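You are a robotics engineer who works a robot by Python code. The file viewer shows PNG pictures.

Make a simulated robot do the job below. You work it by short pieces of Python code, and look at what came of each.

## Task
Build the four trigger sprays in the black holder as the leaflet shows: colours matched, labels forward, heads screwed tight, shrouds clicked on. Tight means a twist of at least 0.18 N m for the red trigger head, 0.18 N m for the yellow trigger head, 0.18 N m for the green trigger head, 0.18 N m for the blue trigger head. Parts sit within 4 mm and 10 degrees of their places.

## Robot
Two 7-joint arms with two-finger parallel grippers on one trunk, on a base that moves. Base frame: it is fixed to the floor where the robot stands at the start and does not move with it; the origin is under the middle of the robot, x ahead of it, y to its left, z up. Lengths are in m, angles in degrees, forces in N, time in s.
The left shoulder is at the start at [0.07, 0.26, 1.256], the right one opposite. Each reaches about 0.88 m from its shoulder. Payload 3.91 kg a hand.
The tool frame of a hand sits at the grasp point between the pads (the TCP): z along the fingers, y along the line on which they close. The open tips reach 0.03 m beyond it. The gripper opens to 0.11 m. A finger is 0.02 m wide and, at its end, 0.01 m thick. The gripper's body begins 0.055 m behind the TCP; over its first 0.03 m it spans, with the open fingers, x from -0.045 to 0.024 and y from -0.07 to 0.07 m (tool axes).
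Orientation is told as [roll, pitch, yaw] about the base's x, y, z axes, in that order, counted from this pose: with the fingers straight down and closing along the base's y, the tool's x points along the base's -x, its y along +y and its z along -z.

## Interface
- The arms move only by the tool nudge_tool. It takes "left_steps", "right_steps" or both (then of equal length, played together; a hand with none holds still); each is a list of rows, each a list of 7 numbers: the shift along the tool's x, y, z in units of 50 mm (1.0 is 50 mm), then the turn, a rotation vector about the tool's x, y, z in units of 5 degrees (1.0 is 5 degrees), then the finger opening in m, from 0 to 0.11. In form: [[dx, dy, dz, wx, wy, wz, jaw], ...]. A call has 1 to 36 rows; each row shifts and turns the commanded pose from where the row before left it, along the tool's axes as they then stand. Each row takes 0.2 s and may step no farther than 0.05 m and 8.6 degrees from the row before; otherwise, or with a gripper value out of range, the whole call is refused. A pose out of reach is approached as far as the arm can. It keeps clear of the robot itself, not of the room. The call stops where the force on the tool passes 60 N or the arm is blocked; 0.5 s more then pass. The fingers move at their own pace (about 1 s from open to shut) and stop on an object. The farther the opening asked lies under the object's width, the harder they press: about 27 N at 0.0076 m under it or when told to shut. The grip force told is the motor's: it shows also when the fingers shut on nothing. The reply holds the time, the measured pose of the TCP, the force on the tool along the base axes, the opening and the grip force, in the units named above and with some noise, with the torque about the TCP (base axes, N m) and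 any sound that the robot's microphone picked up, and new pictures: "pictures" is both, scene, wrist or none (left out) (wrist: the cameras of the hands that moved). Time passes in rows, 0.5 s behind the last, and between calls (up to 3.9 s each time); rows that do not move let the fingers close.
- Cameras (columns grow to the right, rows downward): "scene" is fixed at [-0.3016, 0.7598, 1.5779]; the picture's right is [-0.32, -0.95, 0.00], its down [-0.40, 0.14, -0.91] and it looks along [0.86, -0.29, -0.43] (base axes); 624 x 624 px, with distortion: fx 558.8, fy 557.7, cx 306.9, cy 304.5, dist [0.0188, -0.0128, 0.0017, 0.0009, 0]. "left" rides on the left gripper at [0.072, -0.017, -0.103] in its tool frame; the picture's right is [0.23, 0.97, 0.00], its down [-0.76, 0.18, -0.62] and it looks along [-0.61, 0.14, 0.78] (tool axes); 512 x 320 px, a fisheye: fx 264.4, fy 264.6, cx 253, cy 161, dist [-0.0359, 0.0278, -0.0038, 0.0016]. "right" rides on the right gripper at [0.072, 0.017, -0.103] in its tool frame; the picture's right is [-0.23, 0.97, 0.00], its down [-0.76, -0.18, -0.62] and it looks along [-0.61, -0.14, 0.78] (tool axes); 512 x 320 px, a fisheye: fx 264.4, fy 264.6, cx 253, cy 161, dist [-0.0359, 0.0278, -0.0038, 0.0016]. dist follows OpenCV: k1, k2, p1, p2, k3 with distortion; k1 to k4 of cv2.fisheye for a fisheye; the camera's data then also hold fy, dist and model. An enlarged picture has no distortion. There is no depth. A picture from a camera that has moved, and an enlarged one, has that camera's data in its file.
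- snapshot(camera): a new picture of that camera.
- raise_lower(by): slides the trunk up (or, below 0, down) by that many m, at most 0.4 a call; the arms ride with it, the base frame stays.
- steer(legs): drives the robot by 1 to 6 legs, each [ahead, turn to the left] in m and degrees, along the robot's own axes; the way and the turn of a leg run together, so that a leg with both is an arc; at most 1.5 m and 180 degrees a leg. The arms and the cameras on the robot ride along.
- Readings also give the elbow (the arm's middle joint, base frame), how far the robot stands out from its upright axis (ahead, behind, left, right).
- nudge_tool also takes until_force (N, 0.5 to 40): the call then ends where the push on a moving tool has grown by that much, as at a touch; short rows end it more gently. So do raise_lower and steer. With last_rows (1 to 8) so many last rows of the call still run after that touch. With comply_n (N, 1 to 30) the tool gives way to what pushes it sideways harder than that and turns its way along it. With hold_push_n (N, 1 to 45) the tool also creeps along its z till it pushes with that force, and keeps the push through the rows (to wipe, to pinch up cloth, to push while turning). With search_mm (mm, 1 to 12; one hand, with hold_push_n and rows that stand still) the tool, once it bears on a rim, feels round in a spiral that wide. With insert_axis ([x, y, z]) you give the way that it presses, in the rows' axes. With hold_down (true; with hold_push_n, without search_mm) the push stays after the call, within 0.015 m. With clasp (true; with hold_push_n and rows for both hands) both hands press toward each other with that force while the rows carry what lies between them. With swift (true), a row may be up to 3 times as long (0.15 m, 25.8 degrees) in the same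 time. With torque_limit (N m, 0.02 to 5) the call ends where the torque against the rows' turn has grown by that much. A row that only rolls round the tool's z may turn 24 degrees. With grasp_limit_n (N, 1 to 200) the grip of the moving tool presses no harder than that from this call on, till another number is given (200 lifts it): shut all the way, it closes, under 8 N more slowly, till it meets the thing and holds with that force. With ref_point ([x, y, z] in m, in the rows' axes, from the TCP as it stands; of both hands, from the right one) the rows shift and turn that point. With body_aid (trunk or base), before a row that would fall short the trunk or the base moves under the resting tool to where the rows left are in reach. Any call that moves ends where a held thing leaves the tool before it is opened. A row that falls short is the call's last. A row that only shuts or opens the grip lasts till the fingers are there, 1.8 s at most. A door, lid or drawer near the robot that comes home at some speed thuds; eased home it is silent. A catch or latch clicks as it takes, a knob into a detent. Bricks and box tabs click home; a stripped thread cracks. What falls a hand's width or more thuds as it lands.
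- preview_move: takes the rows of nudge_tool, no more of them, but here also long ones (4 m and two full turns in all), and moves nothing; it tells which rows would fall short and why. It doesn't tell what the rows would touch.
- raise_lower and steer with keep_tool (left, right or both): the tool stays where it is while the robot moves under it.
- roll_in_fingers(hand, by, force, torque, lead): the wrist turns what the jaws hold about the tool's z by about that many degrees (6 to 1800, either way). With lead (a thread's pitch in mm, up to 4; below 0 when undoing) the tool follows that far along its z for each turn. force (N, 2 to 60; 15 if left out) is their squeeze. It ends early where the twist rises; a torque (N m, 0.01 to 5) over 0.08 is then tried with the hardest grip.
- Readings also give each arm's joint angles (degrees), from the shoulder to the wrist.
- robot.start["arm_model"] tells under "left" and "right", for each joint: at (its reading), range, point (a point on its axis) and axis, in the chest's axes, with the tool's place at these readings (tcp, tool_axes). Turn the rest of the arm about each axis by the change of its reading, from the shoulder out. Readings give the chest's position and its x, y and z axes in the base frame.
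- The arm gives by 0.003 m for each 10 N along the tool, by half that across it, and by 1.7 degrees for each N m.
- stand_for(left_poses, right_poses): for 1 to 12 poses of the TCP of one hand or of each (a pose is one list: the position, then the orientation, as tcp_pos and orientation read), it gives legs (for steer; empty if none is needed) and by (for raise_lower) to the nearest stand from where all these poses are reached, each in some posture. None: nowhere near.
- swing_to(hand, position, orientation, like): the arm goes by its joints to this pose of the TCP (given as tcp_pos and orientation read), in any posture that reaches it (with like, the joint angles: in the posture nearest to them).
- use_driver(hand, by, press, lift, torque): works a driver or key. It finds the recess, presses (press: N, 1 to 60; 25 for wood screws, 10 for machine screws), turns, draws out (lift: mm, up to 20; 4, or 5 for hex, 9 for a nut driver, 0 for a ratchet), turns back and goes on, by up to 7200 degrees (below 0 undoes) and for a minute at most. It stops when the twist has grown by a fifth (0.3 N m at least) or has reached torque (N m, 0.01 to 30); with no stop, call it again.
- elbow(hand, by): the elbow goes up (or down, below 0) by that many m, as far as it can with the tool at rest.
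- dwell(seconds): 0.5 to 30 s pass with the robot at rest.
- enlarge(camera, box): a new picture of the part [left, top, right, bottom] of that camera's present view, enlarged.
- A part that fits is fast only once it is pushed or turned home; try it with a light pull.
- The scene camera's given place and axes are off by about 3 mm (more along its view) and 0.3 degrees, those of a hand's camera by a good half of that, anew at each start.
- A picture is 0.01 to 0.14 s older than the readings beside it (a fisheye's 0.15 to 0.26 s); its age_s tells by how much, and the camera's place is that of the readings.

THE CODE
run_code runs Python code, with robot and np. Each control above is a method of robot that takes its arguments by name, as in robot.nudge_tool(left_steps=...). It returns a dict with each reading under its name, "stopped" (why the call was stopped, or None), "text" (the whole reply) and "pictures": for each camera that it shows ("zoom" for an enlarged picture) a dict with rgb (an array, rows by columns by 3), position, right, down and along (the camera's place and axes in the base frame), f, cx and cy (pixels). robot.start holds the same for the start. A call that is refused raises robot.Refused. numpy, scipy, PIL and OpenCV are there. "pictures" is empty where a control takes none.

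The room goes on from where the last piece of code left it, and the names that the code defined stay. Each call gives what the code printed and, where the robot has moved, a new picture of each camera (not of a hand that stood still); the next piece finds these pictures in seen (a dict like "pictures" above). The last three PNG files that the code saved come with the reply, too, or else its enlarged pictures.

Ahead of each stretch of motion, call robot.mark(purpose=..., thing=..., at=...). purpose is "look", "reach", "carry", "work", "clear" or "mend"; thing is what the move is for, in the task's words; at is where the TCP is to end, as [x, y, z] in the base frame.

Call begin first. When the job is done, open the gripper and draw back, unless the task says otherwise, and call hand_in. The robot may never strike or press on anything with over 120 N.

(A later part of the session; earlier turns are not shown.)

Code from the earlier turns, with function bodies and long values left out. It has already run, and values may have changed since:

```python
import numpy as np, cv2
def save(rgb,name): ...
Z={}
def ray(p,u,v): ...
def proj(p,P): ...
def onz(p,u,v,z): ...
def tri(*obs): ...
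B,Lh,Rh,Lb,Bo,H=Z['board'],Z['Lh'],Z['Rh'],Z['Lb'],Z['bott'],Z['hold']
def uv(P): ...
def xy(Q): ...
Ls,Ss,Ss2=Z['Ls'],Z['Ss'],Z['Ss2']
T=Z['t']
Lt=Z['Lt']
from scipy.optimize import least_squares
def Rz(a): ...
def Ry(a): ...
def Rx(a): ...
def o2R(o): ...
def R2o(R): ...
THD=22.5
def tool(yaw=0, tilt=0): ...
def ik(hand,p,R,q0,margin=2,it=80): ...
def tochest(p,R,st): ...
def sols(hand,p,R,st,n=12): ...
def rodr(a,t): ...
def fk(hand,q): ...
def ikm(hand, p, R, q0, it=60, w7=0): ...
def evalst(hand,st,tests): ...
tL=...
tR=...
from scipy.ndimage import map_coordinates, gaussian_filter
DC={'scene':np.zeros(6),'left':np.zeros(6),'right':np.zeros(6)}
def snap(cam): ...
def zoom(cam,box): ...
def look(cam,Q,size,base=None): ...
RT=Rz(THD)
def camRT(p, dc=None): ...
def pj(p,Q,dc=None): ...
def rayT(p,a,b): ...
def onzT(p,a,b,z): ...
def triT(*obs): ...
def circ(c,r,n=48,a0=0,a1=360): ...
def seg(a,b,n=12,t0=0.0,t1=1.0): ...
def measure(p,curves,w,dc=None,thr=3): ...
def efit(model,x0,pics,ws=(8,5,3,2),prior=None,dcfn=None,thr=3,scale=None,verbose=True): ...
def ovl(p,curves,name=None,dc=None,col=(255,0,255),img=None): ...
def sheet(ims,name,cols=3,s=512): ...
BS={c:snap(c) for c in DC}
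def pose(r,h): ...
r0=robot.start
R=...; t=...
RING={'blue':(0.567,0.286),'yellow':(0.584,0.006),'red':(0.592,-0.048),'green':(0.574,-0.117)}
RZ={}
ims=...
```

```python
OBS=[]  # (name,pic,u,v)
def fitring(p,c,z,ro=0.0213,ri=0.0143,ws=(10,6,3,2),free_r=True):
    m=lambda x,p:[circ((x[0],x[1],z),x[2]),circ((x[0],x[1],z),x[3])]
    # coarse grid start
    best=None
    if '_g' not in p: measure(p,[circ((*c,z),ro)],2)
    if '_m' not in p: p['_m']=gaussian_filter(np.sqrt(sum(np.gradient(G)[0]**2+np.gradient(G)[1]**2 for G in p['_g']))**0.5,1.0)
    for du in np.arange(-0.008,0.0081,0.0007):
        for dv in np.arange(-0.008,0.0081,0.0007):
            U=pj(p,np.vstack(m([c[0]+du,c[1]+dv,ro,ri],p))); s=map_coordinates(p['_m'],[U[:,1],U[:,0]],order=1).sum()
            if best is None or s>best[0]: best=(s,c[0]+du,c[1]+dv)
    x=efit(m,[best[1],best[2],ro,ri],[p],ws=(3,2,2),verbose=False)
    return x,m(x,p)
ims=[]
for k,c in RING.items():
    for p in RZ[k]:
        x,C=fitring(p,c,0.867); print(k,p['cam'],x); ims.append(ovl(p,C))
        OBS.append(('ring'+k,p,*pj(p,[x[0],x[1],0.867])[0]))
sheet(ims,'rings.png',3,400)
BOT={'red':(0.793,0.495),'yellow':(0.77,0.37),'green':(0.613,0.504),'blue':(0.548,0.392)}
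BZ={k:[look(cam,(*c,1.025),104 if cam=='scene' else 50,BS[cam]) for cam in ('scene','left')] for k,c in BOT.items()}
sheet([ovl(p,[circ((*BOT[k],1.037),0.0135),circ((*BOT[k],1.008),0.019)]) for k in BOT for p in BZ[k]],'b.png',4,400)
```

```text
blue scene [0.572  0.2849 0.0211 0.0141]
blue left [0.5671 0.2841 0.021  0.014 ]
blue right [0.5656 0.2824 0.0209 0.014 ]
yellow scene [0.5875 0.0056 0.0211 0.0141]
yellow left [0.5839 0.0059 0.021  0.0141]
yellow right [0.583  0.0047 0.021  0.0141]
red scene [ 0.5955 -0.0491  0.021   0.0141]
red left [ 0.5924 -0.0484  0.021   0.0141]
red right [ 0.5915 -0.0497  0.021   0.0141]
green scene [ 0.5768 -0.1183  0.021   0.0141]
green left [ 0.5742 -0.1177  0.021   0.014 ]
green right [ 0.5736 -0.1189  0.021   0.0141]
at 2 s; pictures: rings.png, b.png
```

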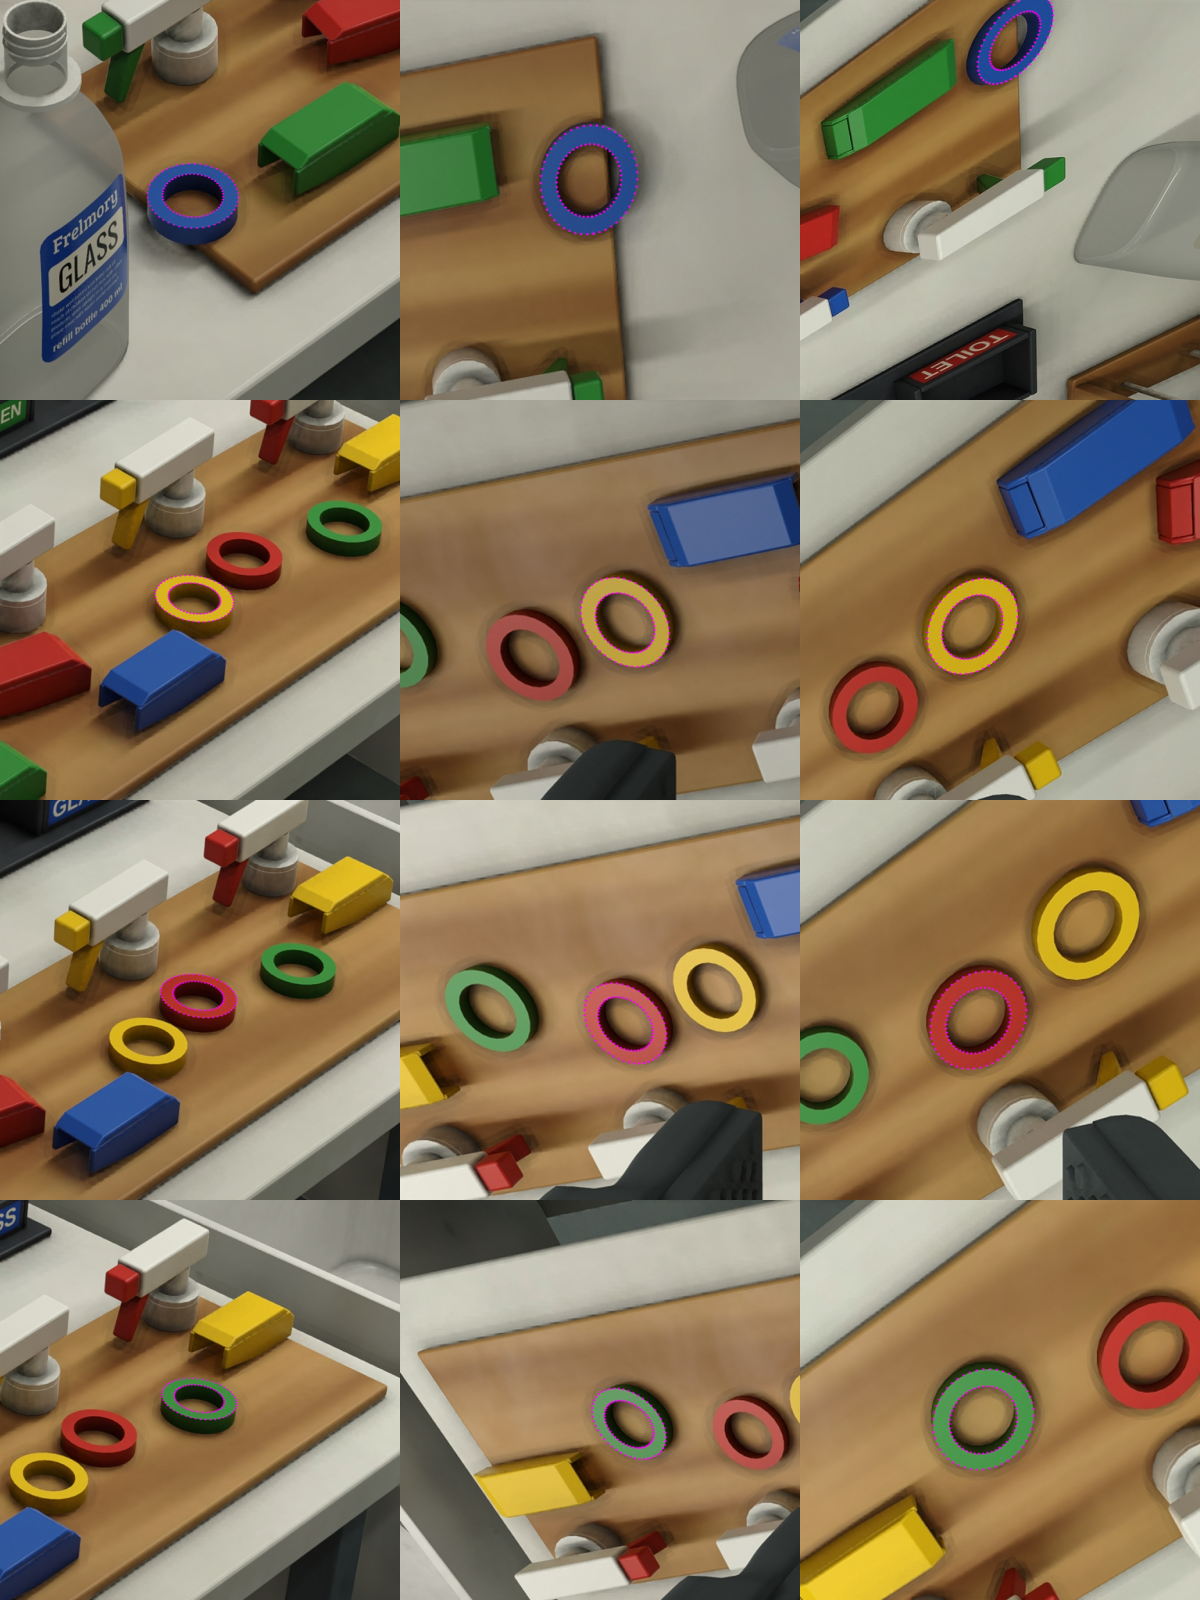

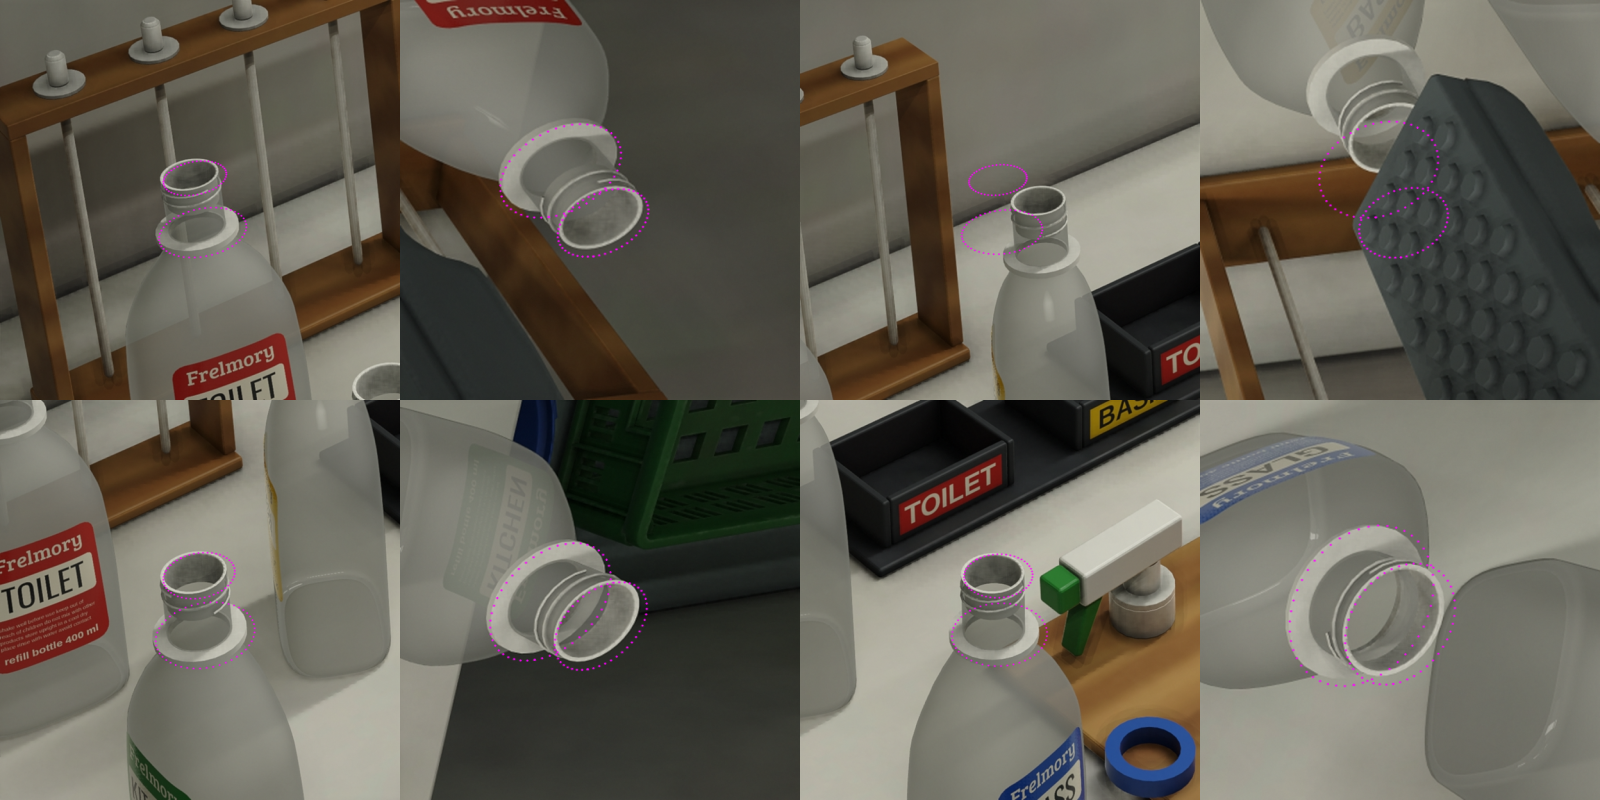

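```python
def gridstart(p,mf,c,rad=0.008,step=0.0006):
    if '_g' not in p: measure(p,mf(c),2)
    if '_m' not in p: p['_m']=gaussian_filter(np.sqrt(sum(np.gradient(G)[0]**2+np.gradient(G)[1]**2 for G in p['_g']))**0.5,1.0)
    C0=np.vstack(mf(c)); best=None
    for du in np.arange(-rad,rad+1e-6,step):
        for dv in np.arange(-rad,rad+1e-6,step):
            U=pj(p,C0+[du,dv,0]); s=map_coordinates(p['_m'],[U[:,1],U[:,0]],order=1).sum()
            if best is None or s>best[0]: best=(s,c[0]+du,c[1]+dv)
    return best[1:]
BOT['yellow']=tuple(onzT(BZ['yellow'][0],237*1.56,200*1.56,1.037)[:2]); print(BOT['yellow'])
ims=[]
for k in BOT:
    for p in BZ[k]:
        m=lambda x,p:[circ((x[0],x[1],1.037),x[2]),circ((x[0],x[1],1.037),x[3]),circ((x[0],x[1],x[4]),x[5])]
        c=gridstart(p,lambda c:m([*c,0.0125,0.011,1.0095,0.0178],p),BOT[k])
        x=efit(m,[*c,0.0125,0.011,1.0095,0.0178],[p],ws=(3,2,2),verbose=False)
        print(k,p['cam'],x); ims.append(ovl(p,m(x,p)))
        OBS.append(('mouth'+k,p,*pj(p,[x[0],x[1],1.037])[0]))
sheet(ims,'b.png',4,400)
```

```text
(np.float64(0.7428550463393018), np.float64(0.36608676744284946))
red scene [0.7971 0.4956 0.0126 0.0112 1.009  0.0181]
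red left [0.7905 0.4937 0.0125 0.0112 1.0092 0.0179]
yellow scene [0.7424 0.3658 0.0126 0.0112 1.0088 0.018 ]
yellow left [0.7371 0.3645 0.0125 0.0113 1.009  0.0179]
green scene [0.6159 0.5047 0.0125 0.0112 1.0089 0.018 ]
green left [0.6109 0.5021 0.0125 0.0112 1.0091 0.018 ]
blue scene [0.5507 0.3926 0.0125 0.0112 1.0089 0.0181]
blue left [0.5467 0.3901 0.0125 0.0113 1.0093 0.018 ]
at 2 s; pictures: b.png
```

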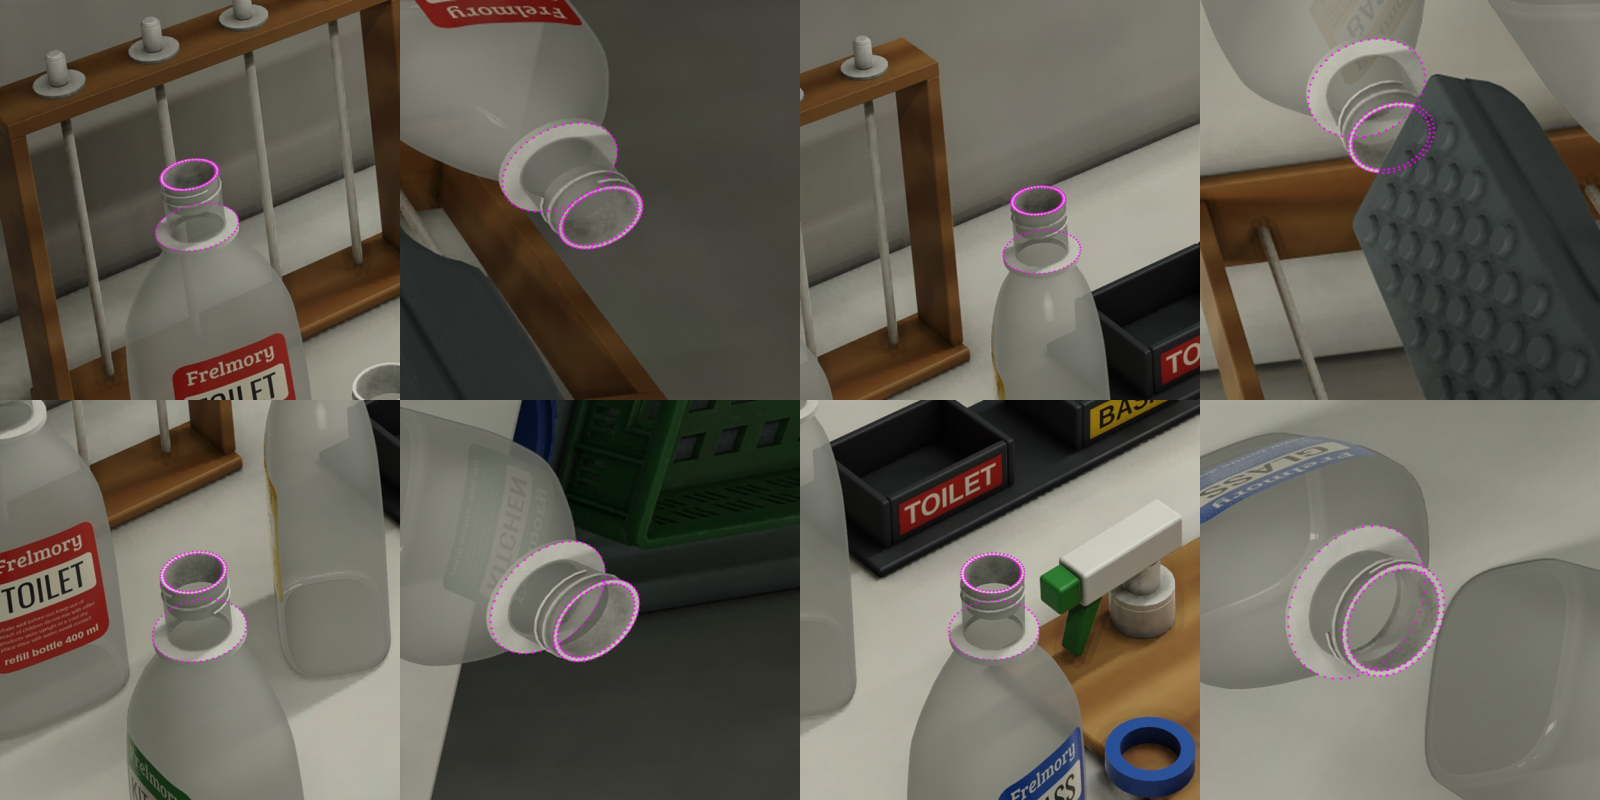

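```python
MAN=[('shelfA',Ss,230,455),('shelfA',Ls,317,66),('shelfB',Ss,245,520),('shelfB',Ls,303,52),('leafC',Ss,301,403),('leafC',Ls,298,75),
('t4fl',T,519,103),('t4fl',Lt,119,363),('t4top',T,515,62),('t4top',Lt,124,379),('rackc',T,577,60),('rackc',Lt,72,382)]
FO=[]  # finger obs: hand, reading, pic, sx, sy, gap, u, v
for h,k,sy,pts in [('left','Lf1',-1,[(366,161),(367,322)]),('left','Lf2',1,[(225,129),(149,272)]),('right','Rf1',-1,[(325,122),(398,260)]),('right','Rf2',1,[(141,175),(142,336)])]:
    for sx,a in zip((1,-1),pts): FO.append((h,r0,Z[k],sx,sy,0.11,*a))
FO+=[('left',r0,Z['Sf'],1,1,0.11,120,526),('left',r0,Z['Sf'],1,-1,0.11,540,474),('left',r0,Z['Sf'],-1,-1,0.11,503,449)]
def bundle(show=True):
    allo=[(o,0.4) for o in OBS]+[(o,2.0) for o in MAN]
    names=sorted({o[0] for o,_ in allo}); P0=[triT(*[o[1:] for o,_ in allo if o[0]==n])[0] for n in names]
    cams=list(DC)
    def unpack(x): return {c:x[6*i:6*i+6] for i,c in enumerate(cams)},{'left':x[18:21],'right':x[21:24]},x[24:26],dict(zip(names,x[26:].reshape(-1,3)))
    def res(x):
        dc,hb,g,P=unpack(x); r=[]
        for o,s in allo: r+=list((pj(o[1],P[o[0]],dc)[0]-o[2:])/s)
        for h,rd,p,sx,sy,gap,a,b in FO:
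            t,R=pose(rd,h); r+=list((pj(p,t+hb[h]+R@[sx*0.01,sy*(gap/2+g[0]),0.03+g[1]],dc)[0]-[a,b])/2.0)
        for c in cams: r+=list(dc[c][:3]/(0.003 if c=='scene' else 0.0015))+list(dc[c][3:]/np.radians(0.3 if c=='scene' else 0.17))
        r+=list(hb['left']/0.001)+list(hb['right']/0.001)+list(g/0.002)
        for pre in ('ring','mouth','seat'):
            zs=[P[n][2] for n in names if n.startswith(pre)]
            if zs: r+=list((np.array(zs)-np.mean(zs))/0.0001)
        return np.array(r)
    x0=np.r_[np.concatenate([DC[c] for c in cams]),np.zeros(8),np.ravel(P0)]
    o=least_squares(res,x0,x_scale=0.001,loss='soft_l1',f_scale=2)
    dc,hb,g,P=unpack(o.x)
    if show:
        for c in cams: print(c,dc[c][:3]*1000,np.degrees(dc[c][3:]))
        print(hb,g,'rms',np.sqrt(np.mean(o.fun**2)),'max',np.abs(o.fun).max())
        for n in names: print(n,P[n])
    return dc,hb,g,P
dc,hb,g,P=bundle()
DC.update({c:dc[c].copy() for c in dc})
```

```text
scene [ 5.007   1.5379 -0.0494] [-0.0528 -0.2316 -0.1803]
left [1.0704 0.1761 0.5469] [-0.1157 -0.0168 -0.0087]
right [ 1.8115  0.3676 -0.3162] [-0.0583 -0.0435  0.1488]
{'left': array([-0.0001,  0.0002,  0.0005]), 'right': array([-0.0003, -0.001 , -0.0004])} [ 0.0012 -0.0003] rms 0.3896286494576544 max 1.669008055619985
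leafC [0.8321 0.5984 1.2614]
mouthblue [0.5485 0.3917 1.0347]
mouthgreen [0.6131 0.5042 1.0347]
mouthred [0.7941 0.4961 1.0346]
mouthyellow [0.7403 0.366  1.0346]
rackc [0.9218 0.3316 1.0338]
ringblue [0.5691 0.2848 0.8658]
ringgreen [ 0.5761 -0.1179  0.8658]
ringred [ 0.5943 -0.0485  0.8659]
ringyellow [0.5859 0.006  0.8659]
shelfA [0.8243 0.6188 1.2558]
shelfB [0.8229 0.619  1.2391]
t4fl [0.9047 0.3633 1.0358]
t4top [0.9048 0.363  1.051 ]
at 2 s; pictures: none, as the robot has not moved
```

```python
def gam(im,g=0.5): return (255*(im/255.)**g).astype(np.uint8)
PK={'red':(0.807,0.23),'yellow':(0.807,0.10),'green':(0.807,-0.03),'blue':(0.807,-0.16)}
HZ={}
for k,c in PK.items():
    HZ[k]=[look('scene',(*c,0.87),104,BS['scene'])]
    if k!='blue': HZ[k].append(look('left',(*c,0.87),64,BS['left']))
    if k!='green': HZ[k].append(look('right',(*c,0.87),64,BS['right']))
def rect(c,a,b,z,yaw=0,n=10,tr=0.1):
    R=Rz(yaw); P=[np.array([c[0],c[1],z])+R@[su*a,sv*b,0] for su,sv in [(-1,1),(-1,-1),(1,-1),(1,1)]]
    return [seg(P[i],P[(i+1)%4],n,tr,1-tr) for i in range(4)]  # front,right,back,left
print(triT((Z['h1'],174,368),(Z['Lh2'],452,198)),triT((Z['h1'],381,272),(Z['Lh2'],281,224)),triT((Z['h1'],270,197),(Z['Lh2'],302,322)))
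print(triT((Z['h1'],174,478),(Z['Lh2'],468,143)))
sheet([gam(p['rgb']) for p in HZ['yellow']+HZ['red']],'h.png',3,512)
```

```text
(array([0.7829, 0.2819, 0.884 ]), [0.6, 0.6]) (array([0.7837, 0.1917, 0.8822]), [0.6, 0.6]) (array([0.8476, 0.1925, 0.8823]), [0.8, 0.8])
(array([0.7689, 0.2943, 0.8528]), [0.1, 0.1])
at 2 s; pictures: h.png
```

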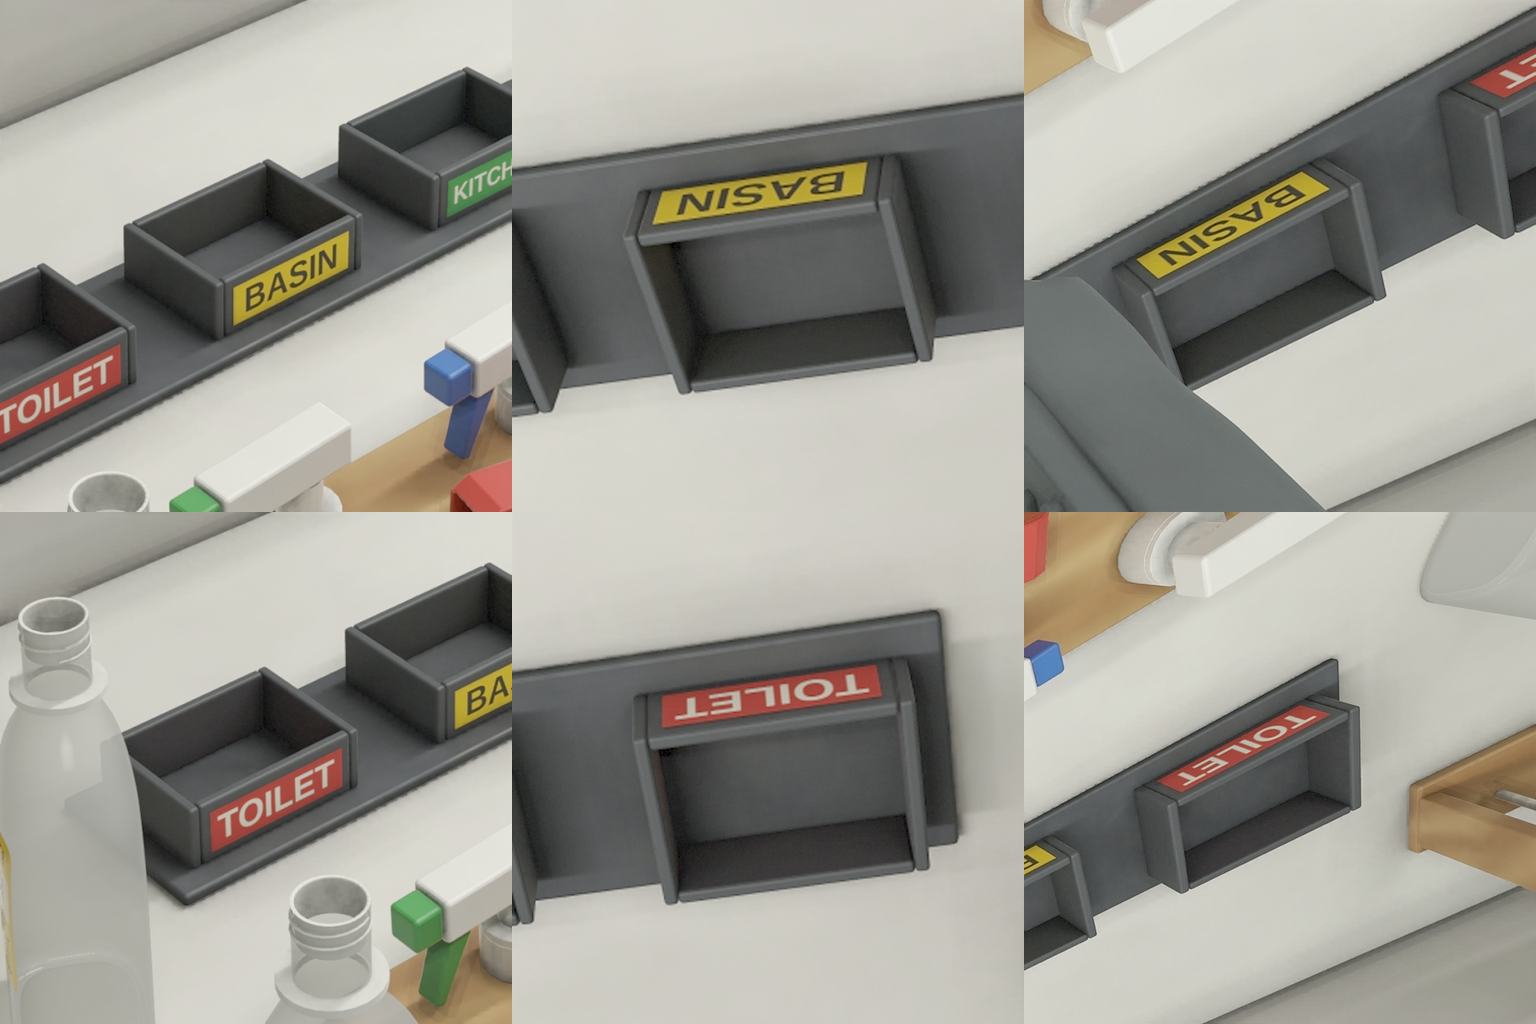

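```python
KS=['red','yellow','green','blue']
for k in HZ:
    for p in HZ[k]: p['k']=k
def holder(x,p):
    u0,v0,yaw,pit,a,b,t,zt,lw,lz0,lz1=x; i=KS.index(p['k']); R=Rz(yaw)
    c=np.array([u0,v0,0])+R@[0,(1.5-i)*pit,0]
    W=lambda du,dv,z:c+R@[du,dv,z]
    C=[seg(W(-a,lw,lz0),W(-a,-lw,lz0),14,.05,.95),seg(W(-a,lw,lz1),W(-a,-lw,lz1),14,.05,.95),seg(W(-a,lw,lz0),W(-a,lw,lz1),6,.15,.85),seg(W(-a,-lw,lz0),W(-a,-lw,lz1),6,.15,.85)]
    C+=[rect(c,a,b,zt,yaw)[2]]  # back outer top edge
    C+=[rect(c,a-t,b-t,zt,yaw)[0]] # front inner top edge
    return C
x=efit(holder,[0.8153,0.0365,0,0.1335,0.0325,0.0452,0.004,0.883,0.035,0.858,0.879],[p for k in ['red'] for p in HZ[k]],ws=(10,6,3),prior=lambda x:np.array([(x[3]-0.1335)*1e4,x[2]*10,(x[5]-0.045)*1e4]))
print(x)
for k,a in [('blue',(417,302)),('green',(187,416))]: print(k,onzT(Z['h2'],*a,0.883))
print(onzT(Z['h1'],187,361,0.883),onzT(Z['h1'],492,212,0.883))
sheet([ovl(p,holder(x,p),img=gam(p['rgb'])) for p in HZ['red']],'h.png',3,512)
```

```text
n [65, 65, 65] rms 0.28
[0.8145 0.0368 0.0383 0.1335 0.0332 0.045  0.005  0.8833 0.0353 0.8586 0.8752]
blue [ 0.7834 -0.1322  0.883 ]
green [0.7828 0.0029 0.883 ]
[0.785  0.2755 0.883 ] [0.7847 0.1377 0.883 ]
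at 2 s; pictures: h.png
```

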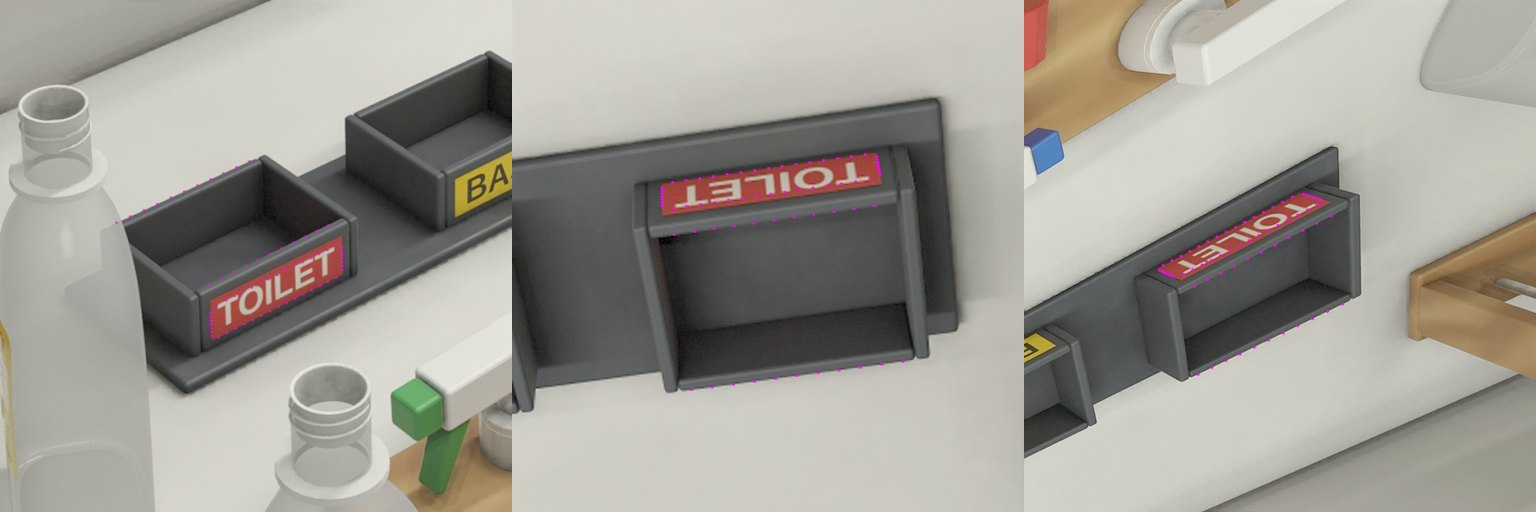

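```python
def holder2(x,p):
    C=holder(x,p); u0,v0,yaw,pit,a,b,t,zt,lw,lz0,lz1=x; i=KS.index(p['k']); R=Rz(yaw)
    c=np.array([u0,v0,0])+R@[0,(1.5-i)*pit,0]
    o=camRT(p)[0]
    if o[1]>c[1]+b: C+=[rect(c,a,b,zt,yaw)[1],rect(c,a-t,b-t,zt,yaw)[3]]
    elif o[1]<c[1]-b: C+=[rect(c,a,b,zt,yaw)[3],rect(c,a-t,b-t,zt,yaw)[1]]
    return C
x0=x.copy(); x0[3]=0.1358; x0[1]=0.237-1.5*0.1358; x0[2]=-0.2; x0[0]-=0.0007
allp=[p for k in KS for p in HZ[k]]
XH=efit(holder2,x0,allp,ws=(6,4,3,2)); print(XH)
PK={k:(np.array([XH[0],XH[1],0])+Rz(XH[2])@[0,(1.5-i)*XH[3],0])[:2] for i,k in enumerate(KS)}; print(PK)
sheet([ovl(p,holder2(XH,p),img=gam(p['rgb'])) for p in HZ['yellow']+HZ['blue']+HZ['green'][:1]],'h.png',3,512)
BB={k:[look('scene',(*P['mouth'+k][:2],0.93),130,BS['scene']),look('left',(*P['mouth'+k][:2],0.93),84,BS['left'])] for k in KS}
sheet([BB[k][0]['rgb'] for k in KS],'bs.png',2,624); sheet([BB[k][1]['rgb'] for k in KS],'bl.png',2,512)
```

```text
n [85, 64, 87, 83, 83, 83, 83, 84, 82, 81] rms 0.42
[0.8149 0.0334 0.0885 0.1357 0.0332 0.0451 0.0048 0.8831 0.0353 0.8584 0.875 ]
{'red': array([0.8146, 0.2371]), 'yellow': array([0.8148, 0.1013]), 'green': array([ 0.815 , -0.0344]), 'blue': array([ 0.8152, -0.1702])}
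at 2 s; pictures: h.png, bs.png, bl.png
```

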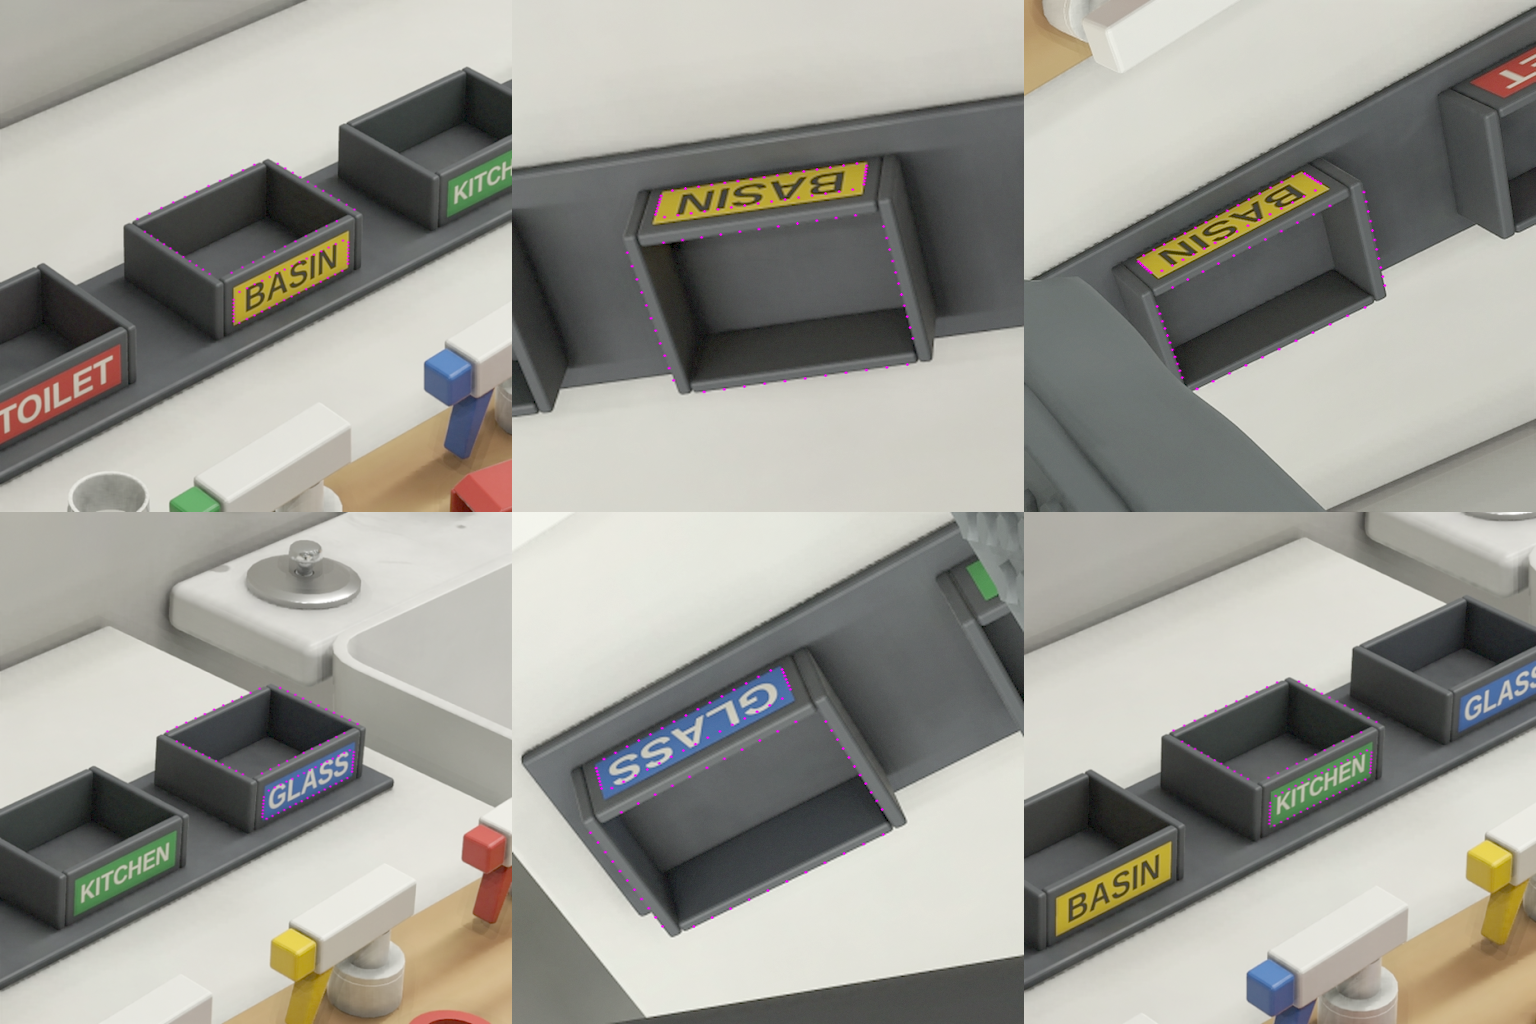

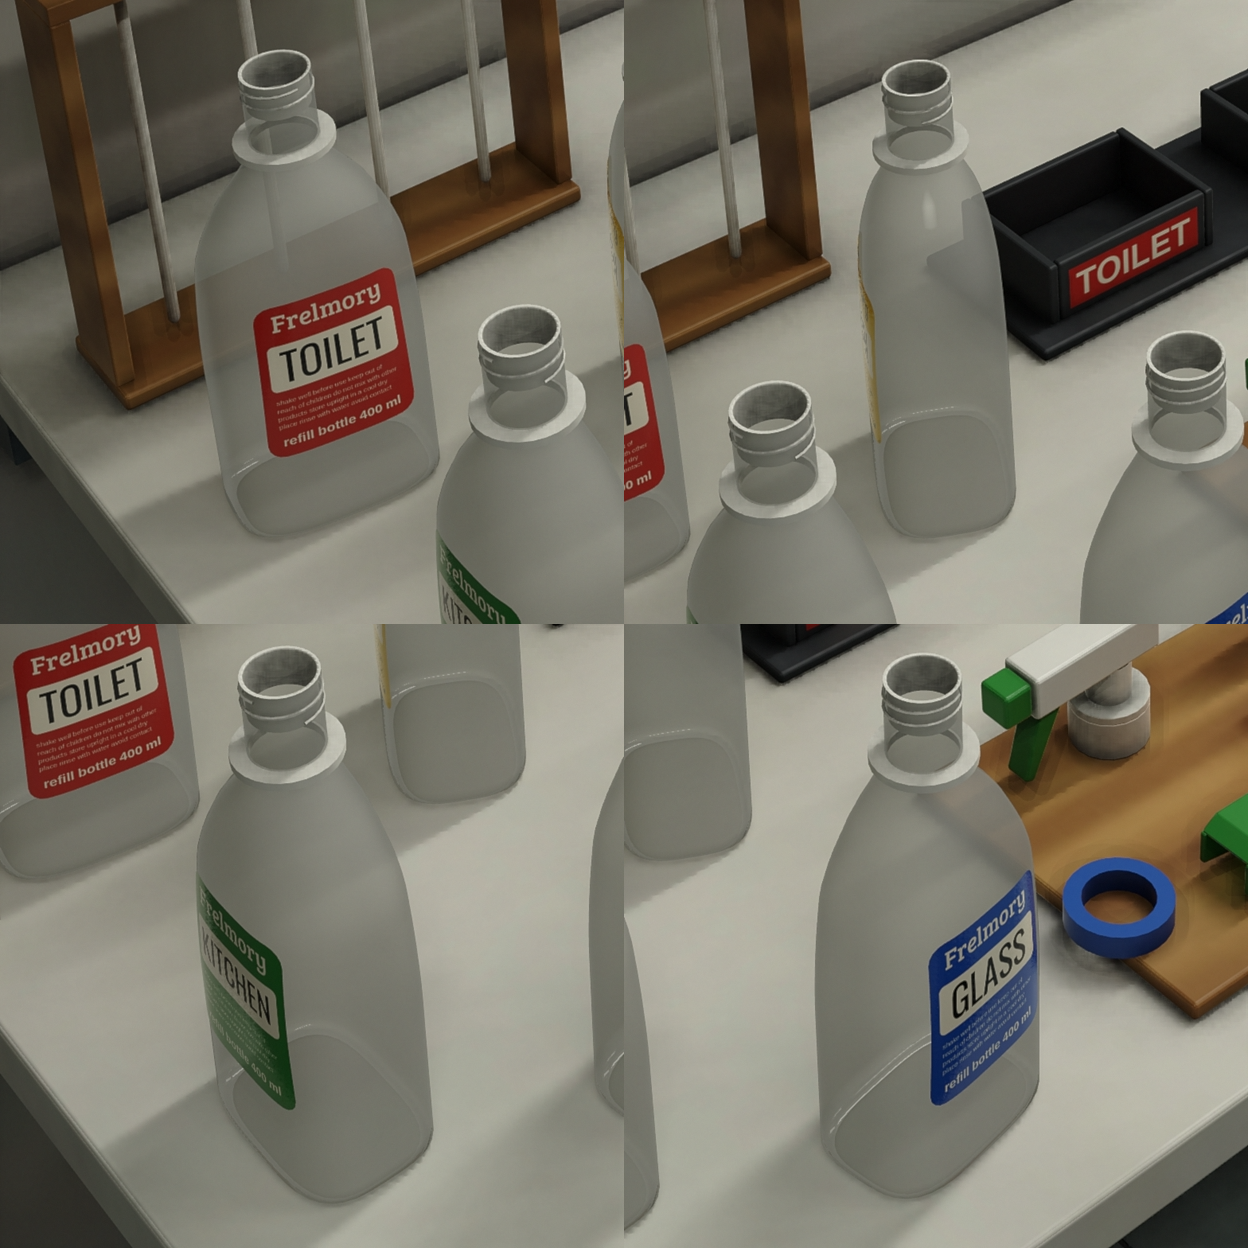

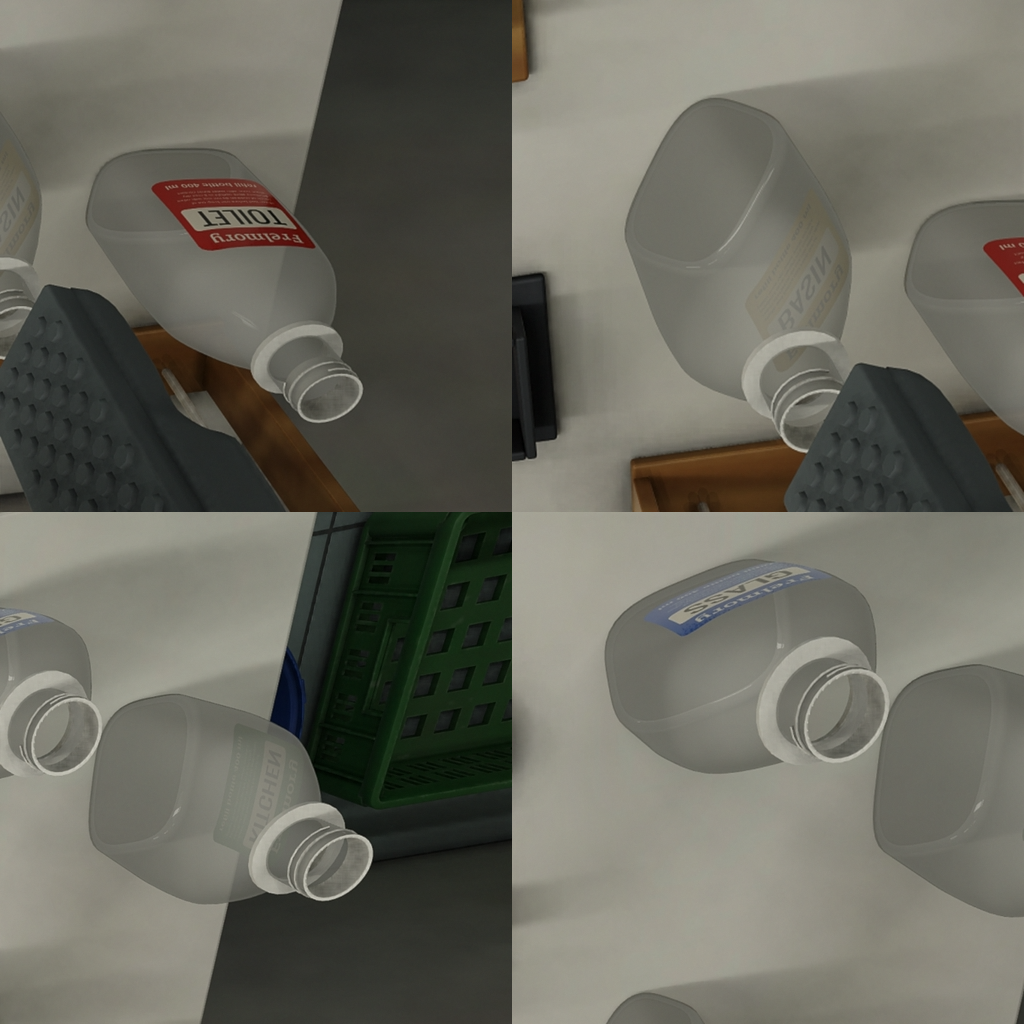

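```python
def supel(a,b,n,t):
    r=(np.abs(np.cos(t)/a)**n+np.abs(np.sin(t)/b)**n)**(-1/n); return np.c_[r*np.cos(t),r*np.sin(t)]
def bottle_sil(c,yaw,z0,p,a=0.026,b=0.038,n=3.5,h1=0.085,ins=0.0):
    t=np.linspace(0,2*np.pi,721)[:-1]; S=supel(a,b,n,t)@Rz(yaw)[:2,:2].T+c
    o=camRT(p)[0]; d=np.array(c)-o[:2]; d/=np.linalg.norm(d)
    ang=np.arctan2((S-o[:2])@[-d[1],d[0]],(S-o[:2])@d)
    def refine(i):
        y0,y1,y2=ang[(i-1)%720],ang[i],ang[(i+1)%720]; return t[i]+(t[1]-t[0])*(y0-y2)/(2*(y0-2*y1+y2))
    t1,t2=refine(np.argmax(ang)),refine(np.argmin(ang))
    if t2<t1: t2+=2*np.pi
    f=lambda tt,k=0:supel(a-k,b-k,n,np.atleast_1d(tt))@Rz(yaw)[:2,:2].T+c
    arc=f(np.linspace(t1+0.1,t2-0.1,40),ins)
    return [np.c_[arc,np.full(40,z0)],seg([*f(t1)[0],z0+0.008],[*f(t1)[0],z0+h1],14),seg([*f(t2)[0],z0+0.008],[*f(t2)[0],z0+h1],14)]
BY={}
for k in KS:
    for p in BB[k]: p['k']=k; measure(p,[circ((0,0,0),1)],2); p['_m']=gaussian_filter(np.sqrt(sum(np.gradient(G)[0]**2+np.gradient(G)[1]**2 for G in p['_g']))**0.5,1.5)
    sc=[]
    ys=np.arange(-180,0,2.) if k in('yellow','green') else np.arange(-90,90,2.)
    for y in ys:
        s=0
        for p in BB[k]:
            U=pj(p,np.vstack(bottle_sil(P['mouth'+k][:2],y,0.851,p))); s+=map_coordinates(p['_m'],[U[:,1],U[:,0]],order=1).sum()
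        sc.append(s)
    BY[k]=ys[np.argmax(sc)]
print(BY)
def mb(x,p): return bottle_sil(P['mouth'+p['k']][:2],x[KS.index(p['k'])],x[4],p,x[5],x[6],x[7],0.07)
XB=efit(mb,[*[BY[k] for k in KS],0.851,0.026,0.038,3.5],[p for k in KS for p in BB[k]],ws=(6,4,3,2),thr=2); print(XB)
sheet([ovl(BB[k][i],mb(XB,BB[k][i])) for i in (0,1) for k in KS],'bs.png',4,450)
```

```text
{'red': np.float64(-4.0), 'yellow': np.float64(-114.0), 'green': np.float64(-86.0), 'blue': np.float64(6.0)}
n [65, 70, 68, 70, 70, 70, 70, 70] rms 0.4
[  -8.4475 -117.8189  -89.184    10.4009    0.8506    0.0272    0.0393    3.3625]
at 2 s; pictures: bs.png
```

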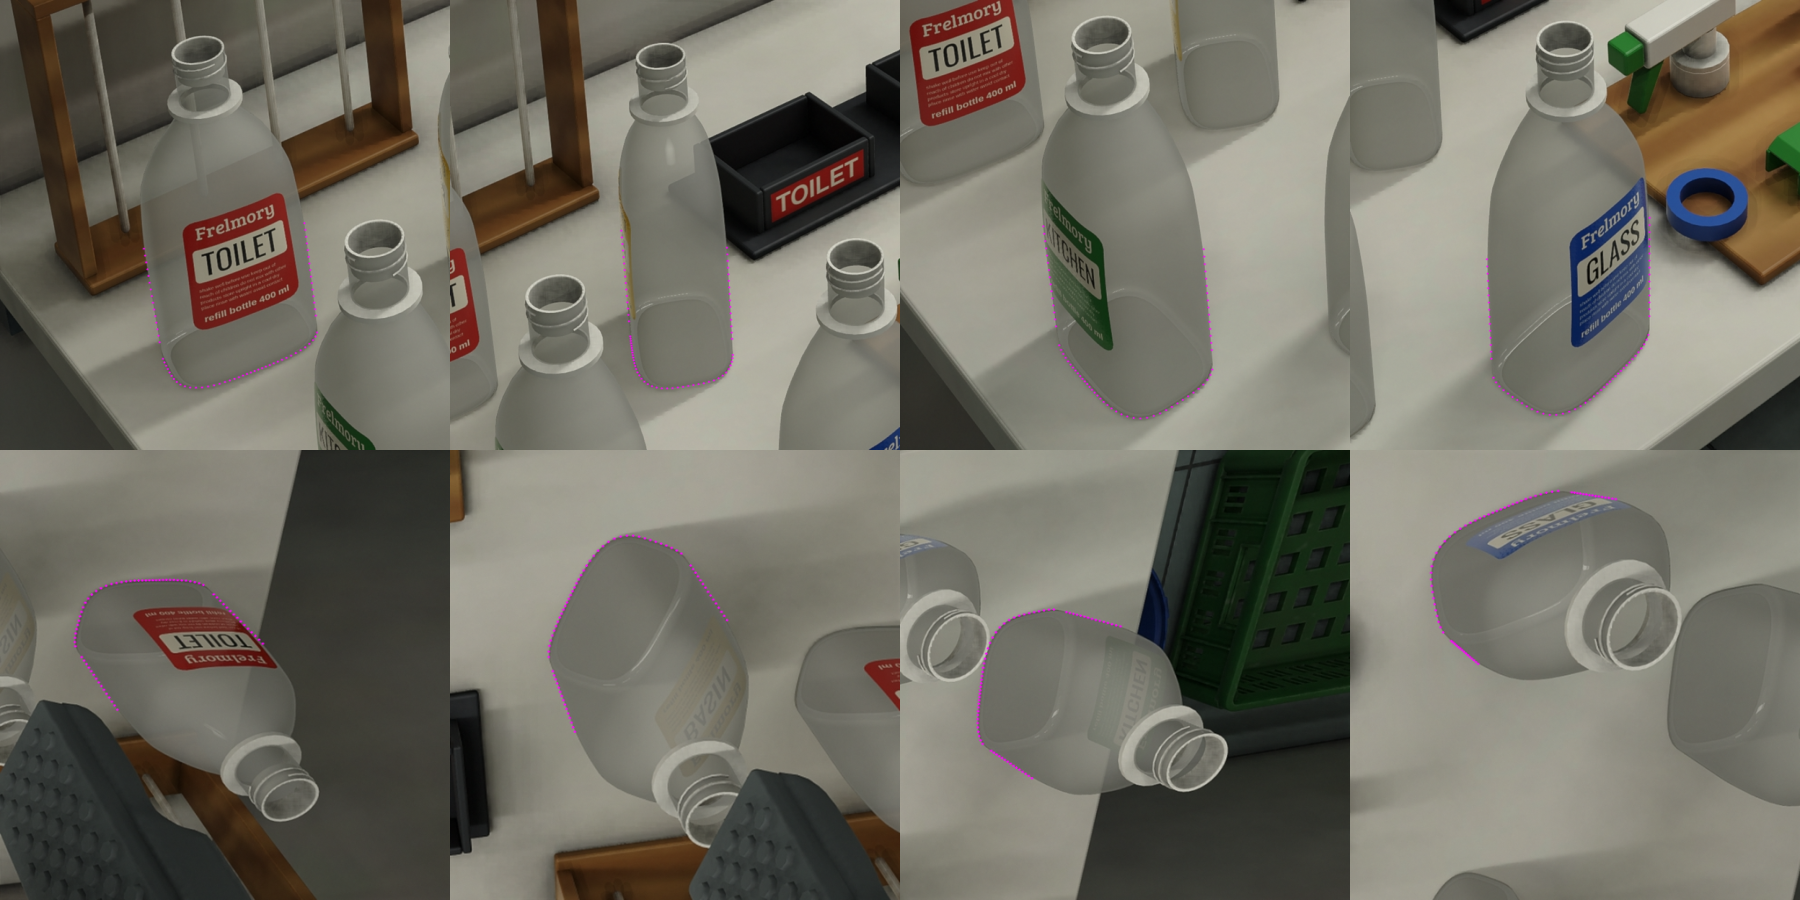

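```python
BY=dict(zip(KS,XB[:4])); BOT={k:P['mouth'+k].copy() for k in KS}; RING={k:P['ring'+k].copy() for k in KS}
hd,sh=Z['hd'],Z['sh']
print('green body top front',triT((hd,102,308),(Lh,420,256)), 'rear', triT((hd,220,186),(Lh,341,303)))
print('blue',triT((hd,410,137),(Lh,243,286),(Rh,471,162)),triT((hd,505,31),(Lh,168,330),(Rh,398,236)))
HD0={'green':(0.66,0.235),'blue':(0.66,0.10),'yellow':(0.66,-0.035),'red':(0.66,-0.17)}
SH0={'green':(0.56,0.195),'red':(0.61,0.12),'blue':(0.56,0.065),'yellow':(0.62,-0.19)}
DZ={k:[look(c,(*HD0[k],0.89),104 if c=='scene' else 64,BS[c]) for c in DC] for k in HD0}
SZ={k:[look(c,(*SH0[k],0.87),104 if c=='scene' else 56,BS[c]) for c in DC] for k in SH0}
sheet([p['rgb'] for k in ['blue','green'] for p in DZ[k]],'d.png',3,512)
sheet([p['rgb'] for k in ['red','blue'] for p in SZ[k]],'s.png',3,512)
```

```text
green body top front (array([0.6354, 0.2648, 0.9127]), [2.3, 2.3]) rear (array([0.656 , 0.2003, 0.9173]), [0.9, 0.9])
blue (array([0.636 , 0.1291, 0.9112]), [2.4, 1.9, 1.5]) (array([0.6555, 0.065 , 0.9176]), [0.3, 0.4, 0.1])
at 2 s; pictures: d.png, s.png
```

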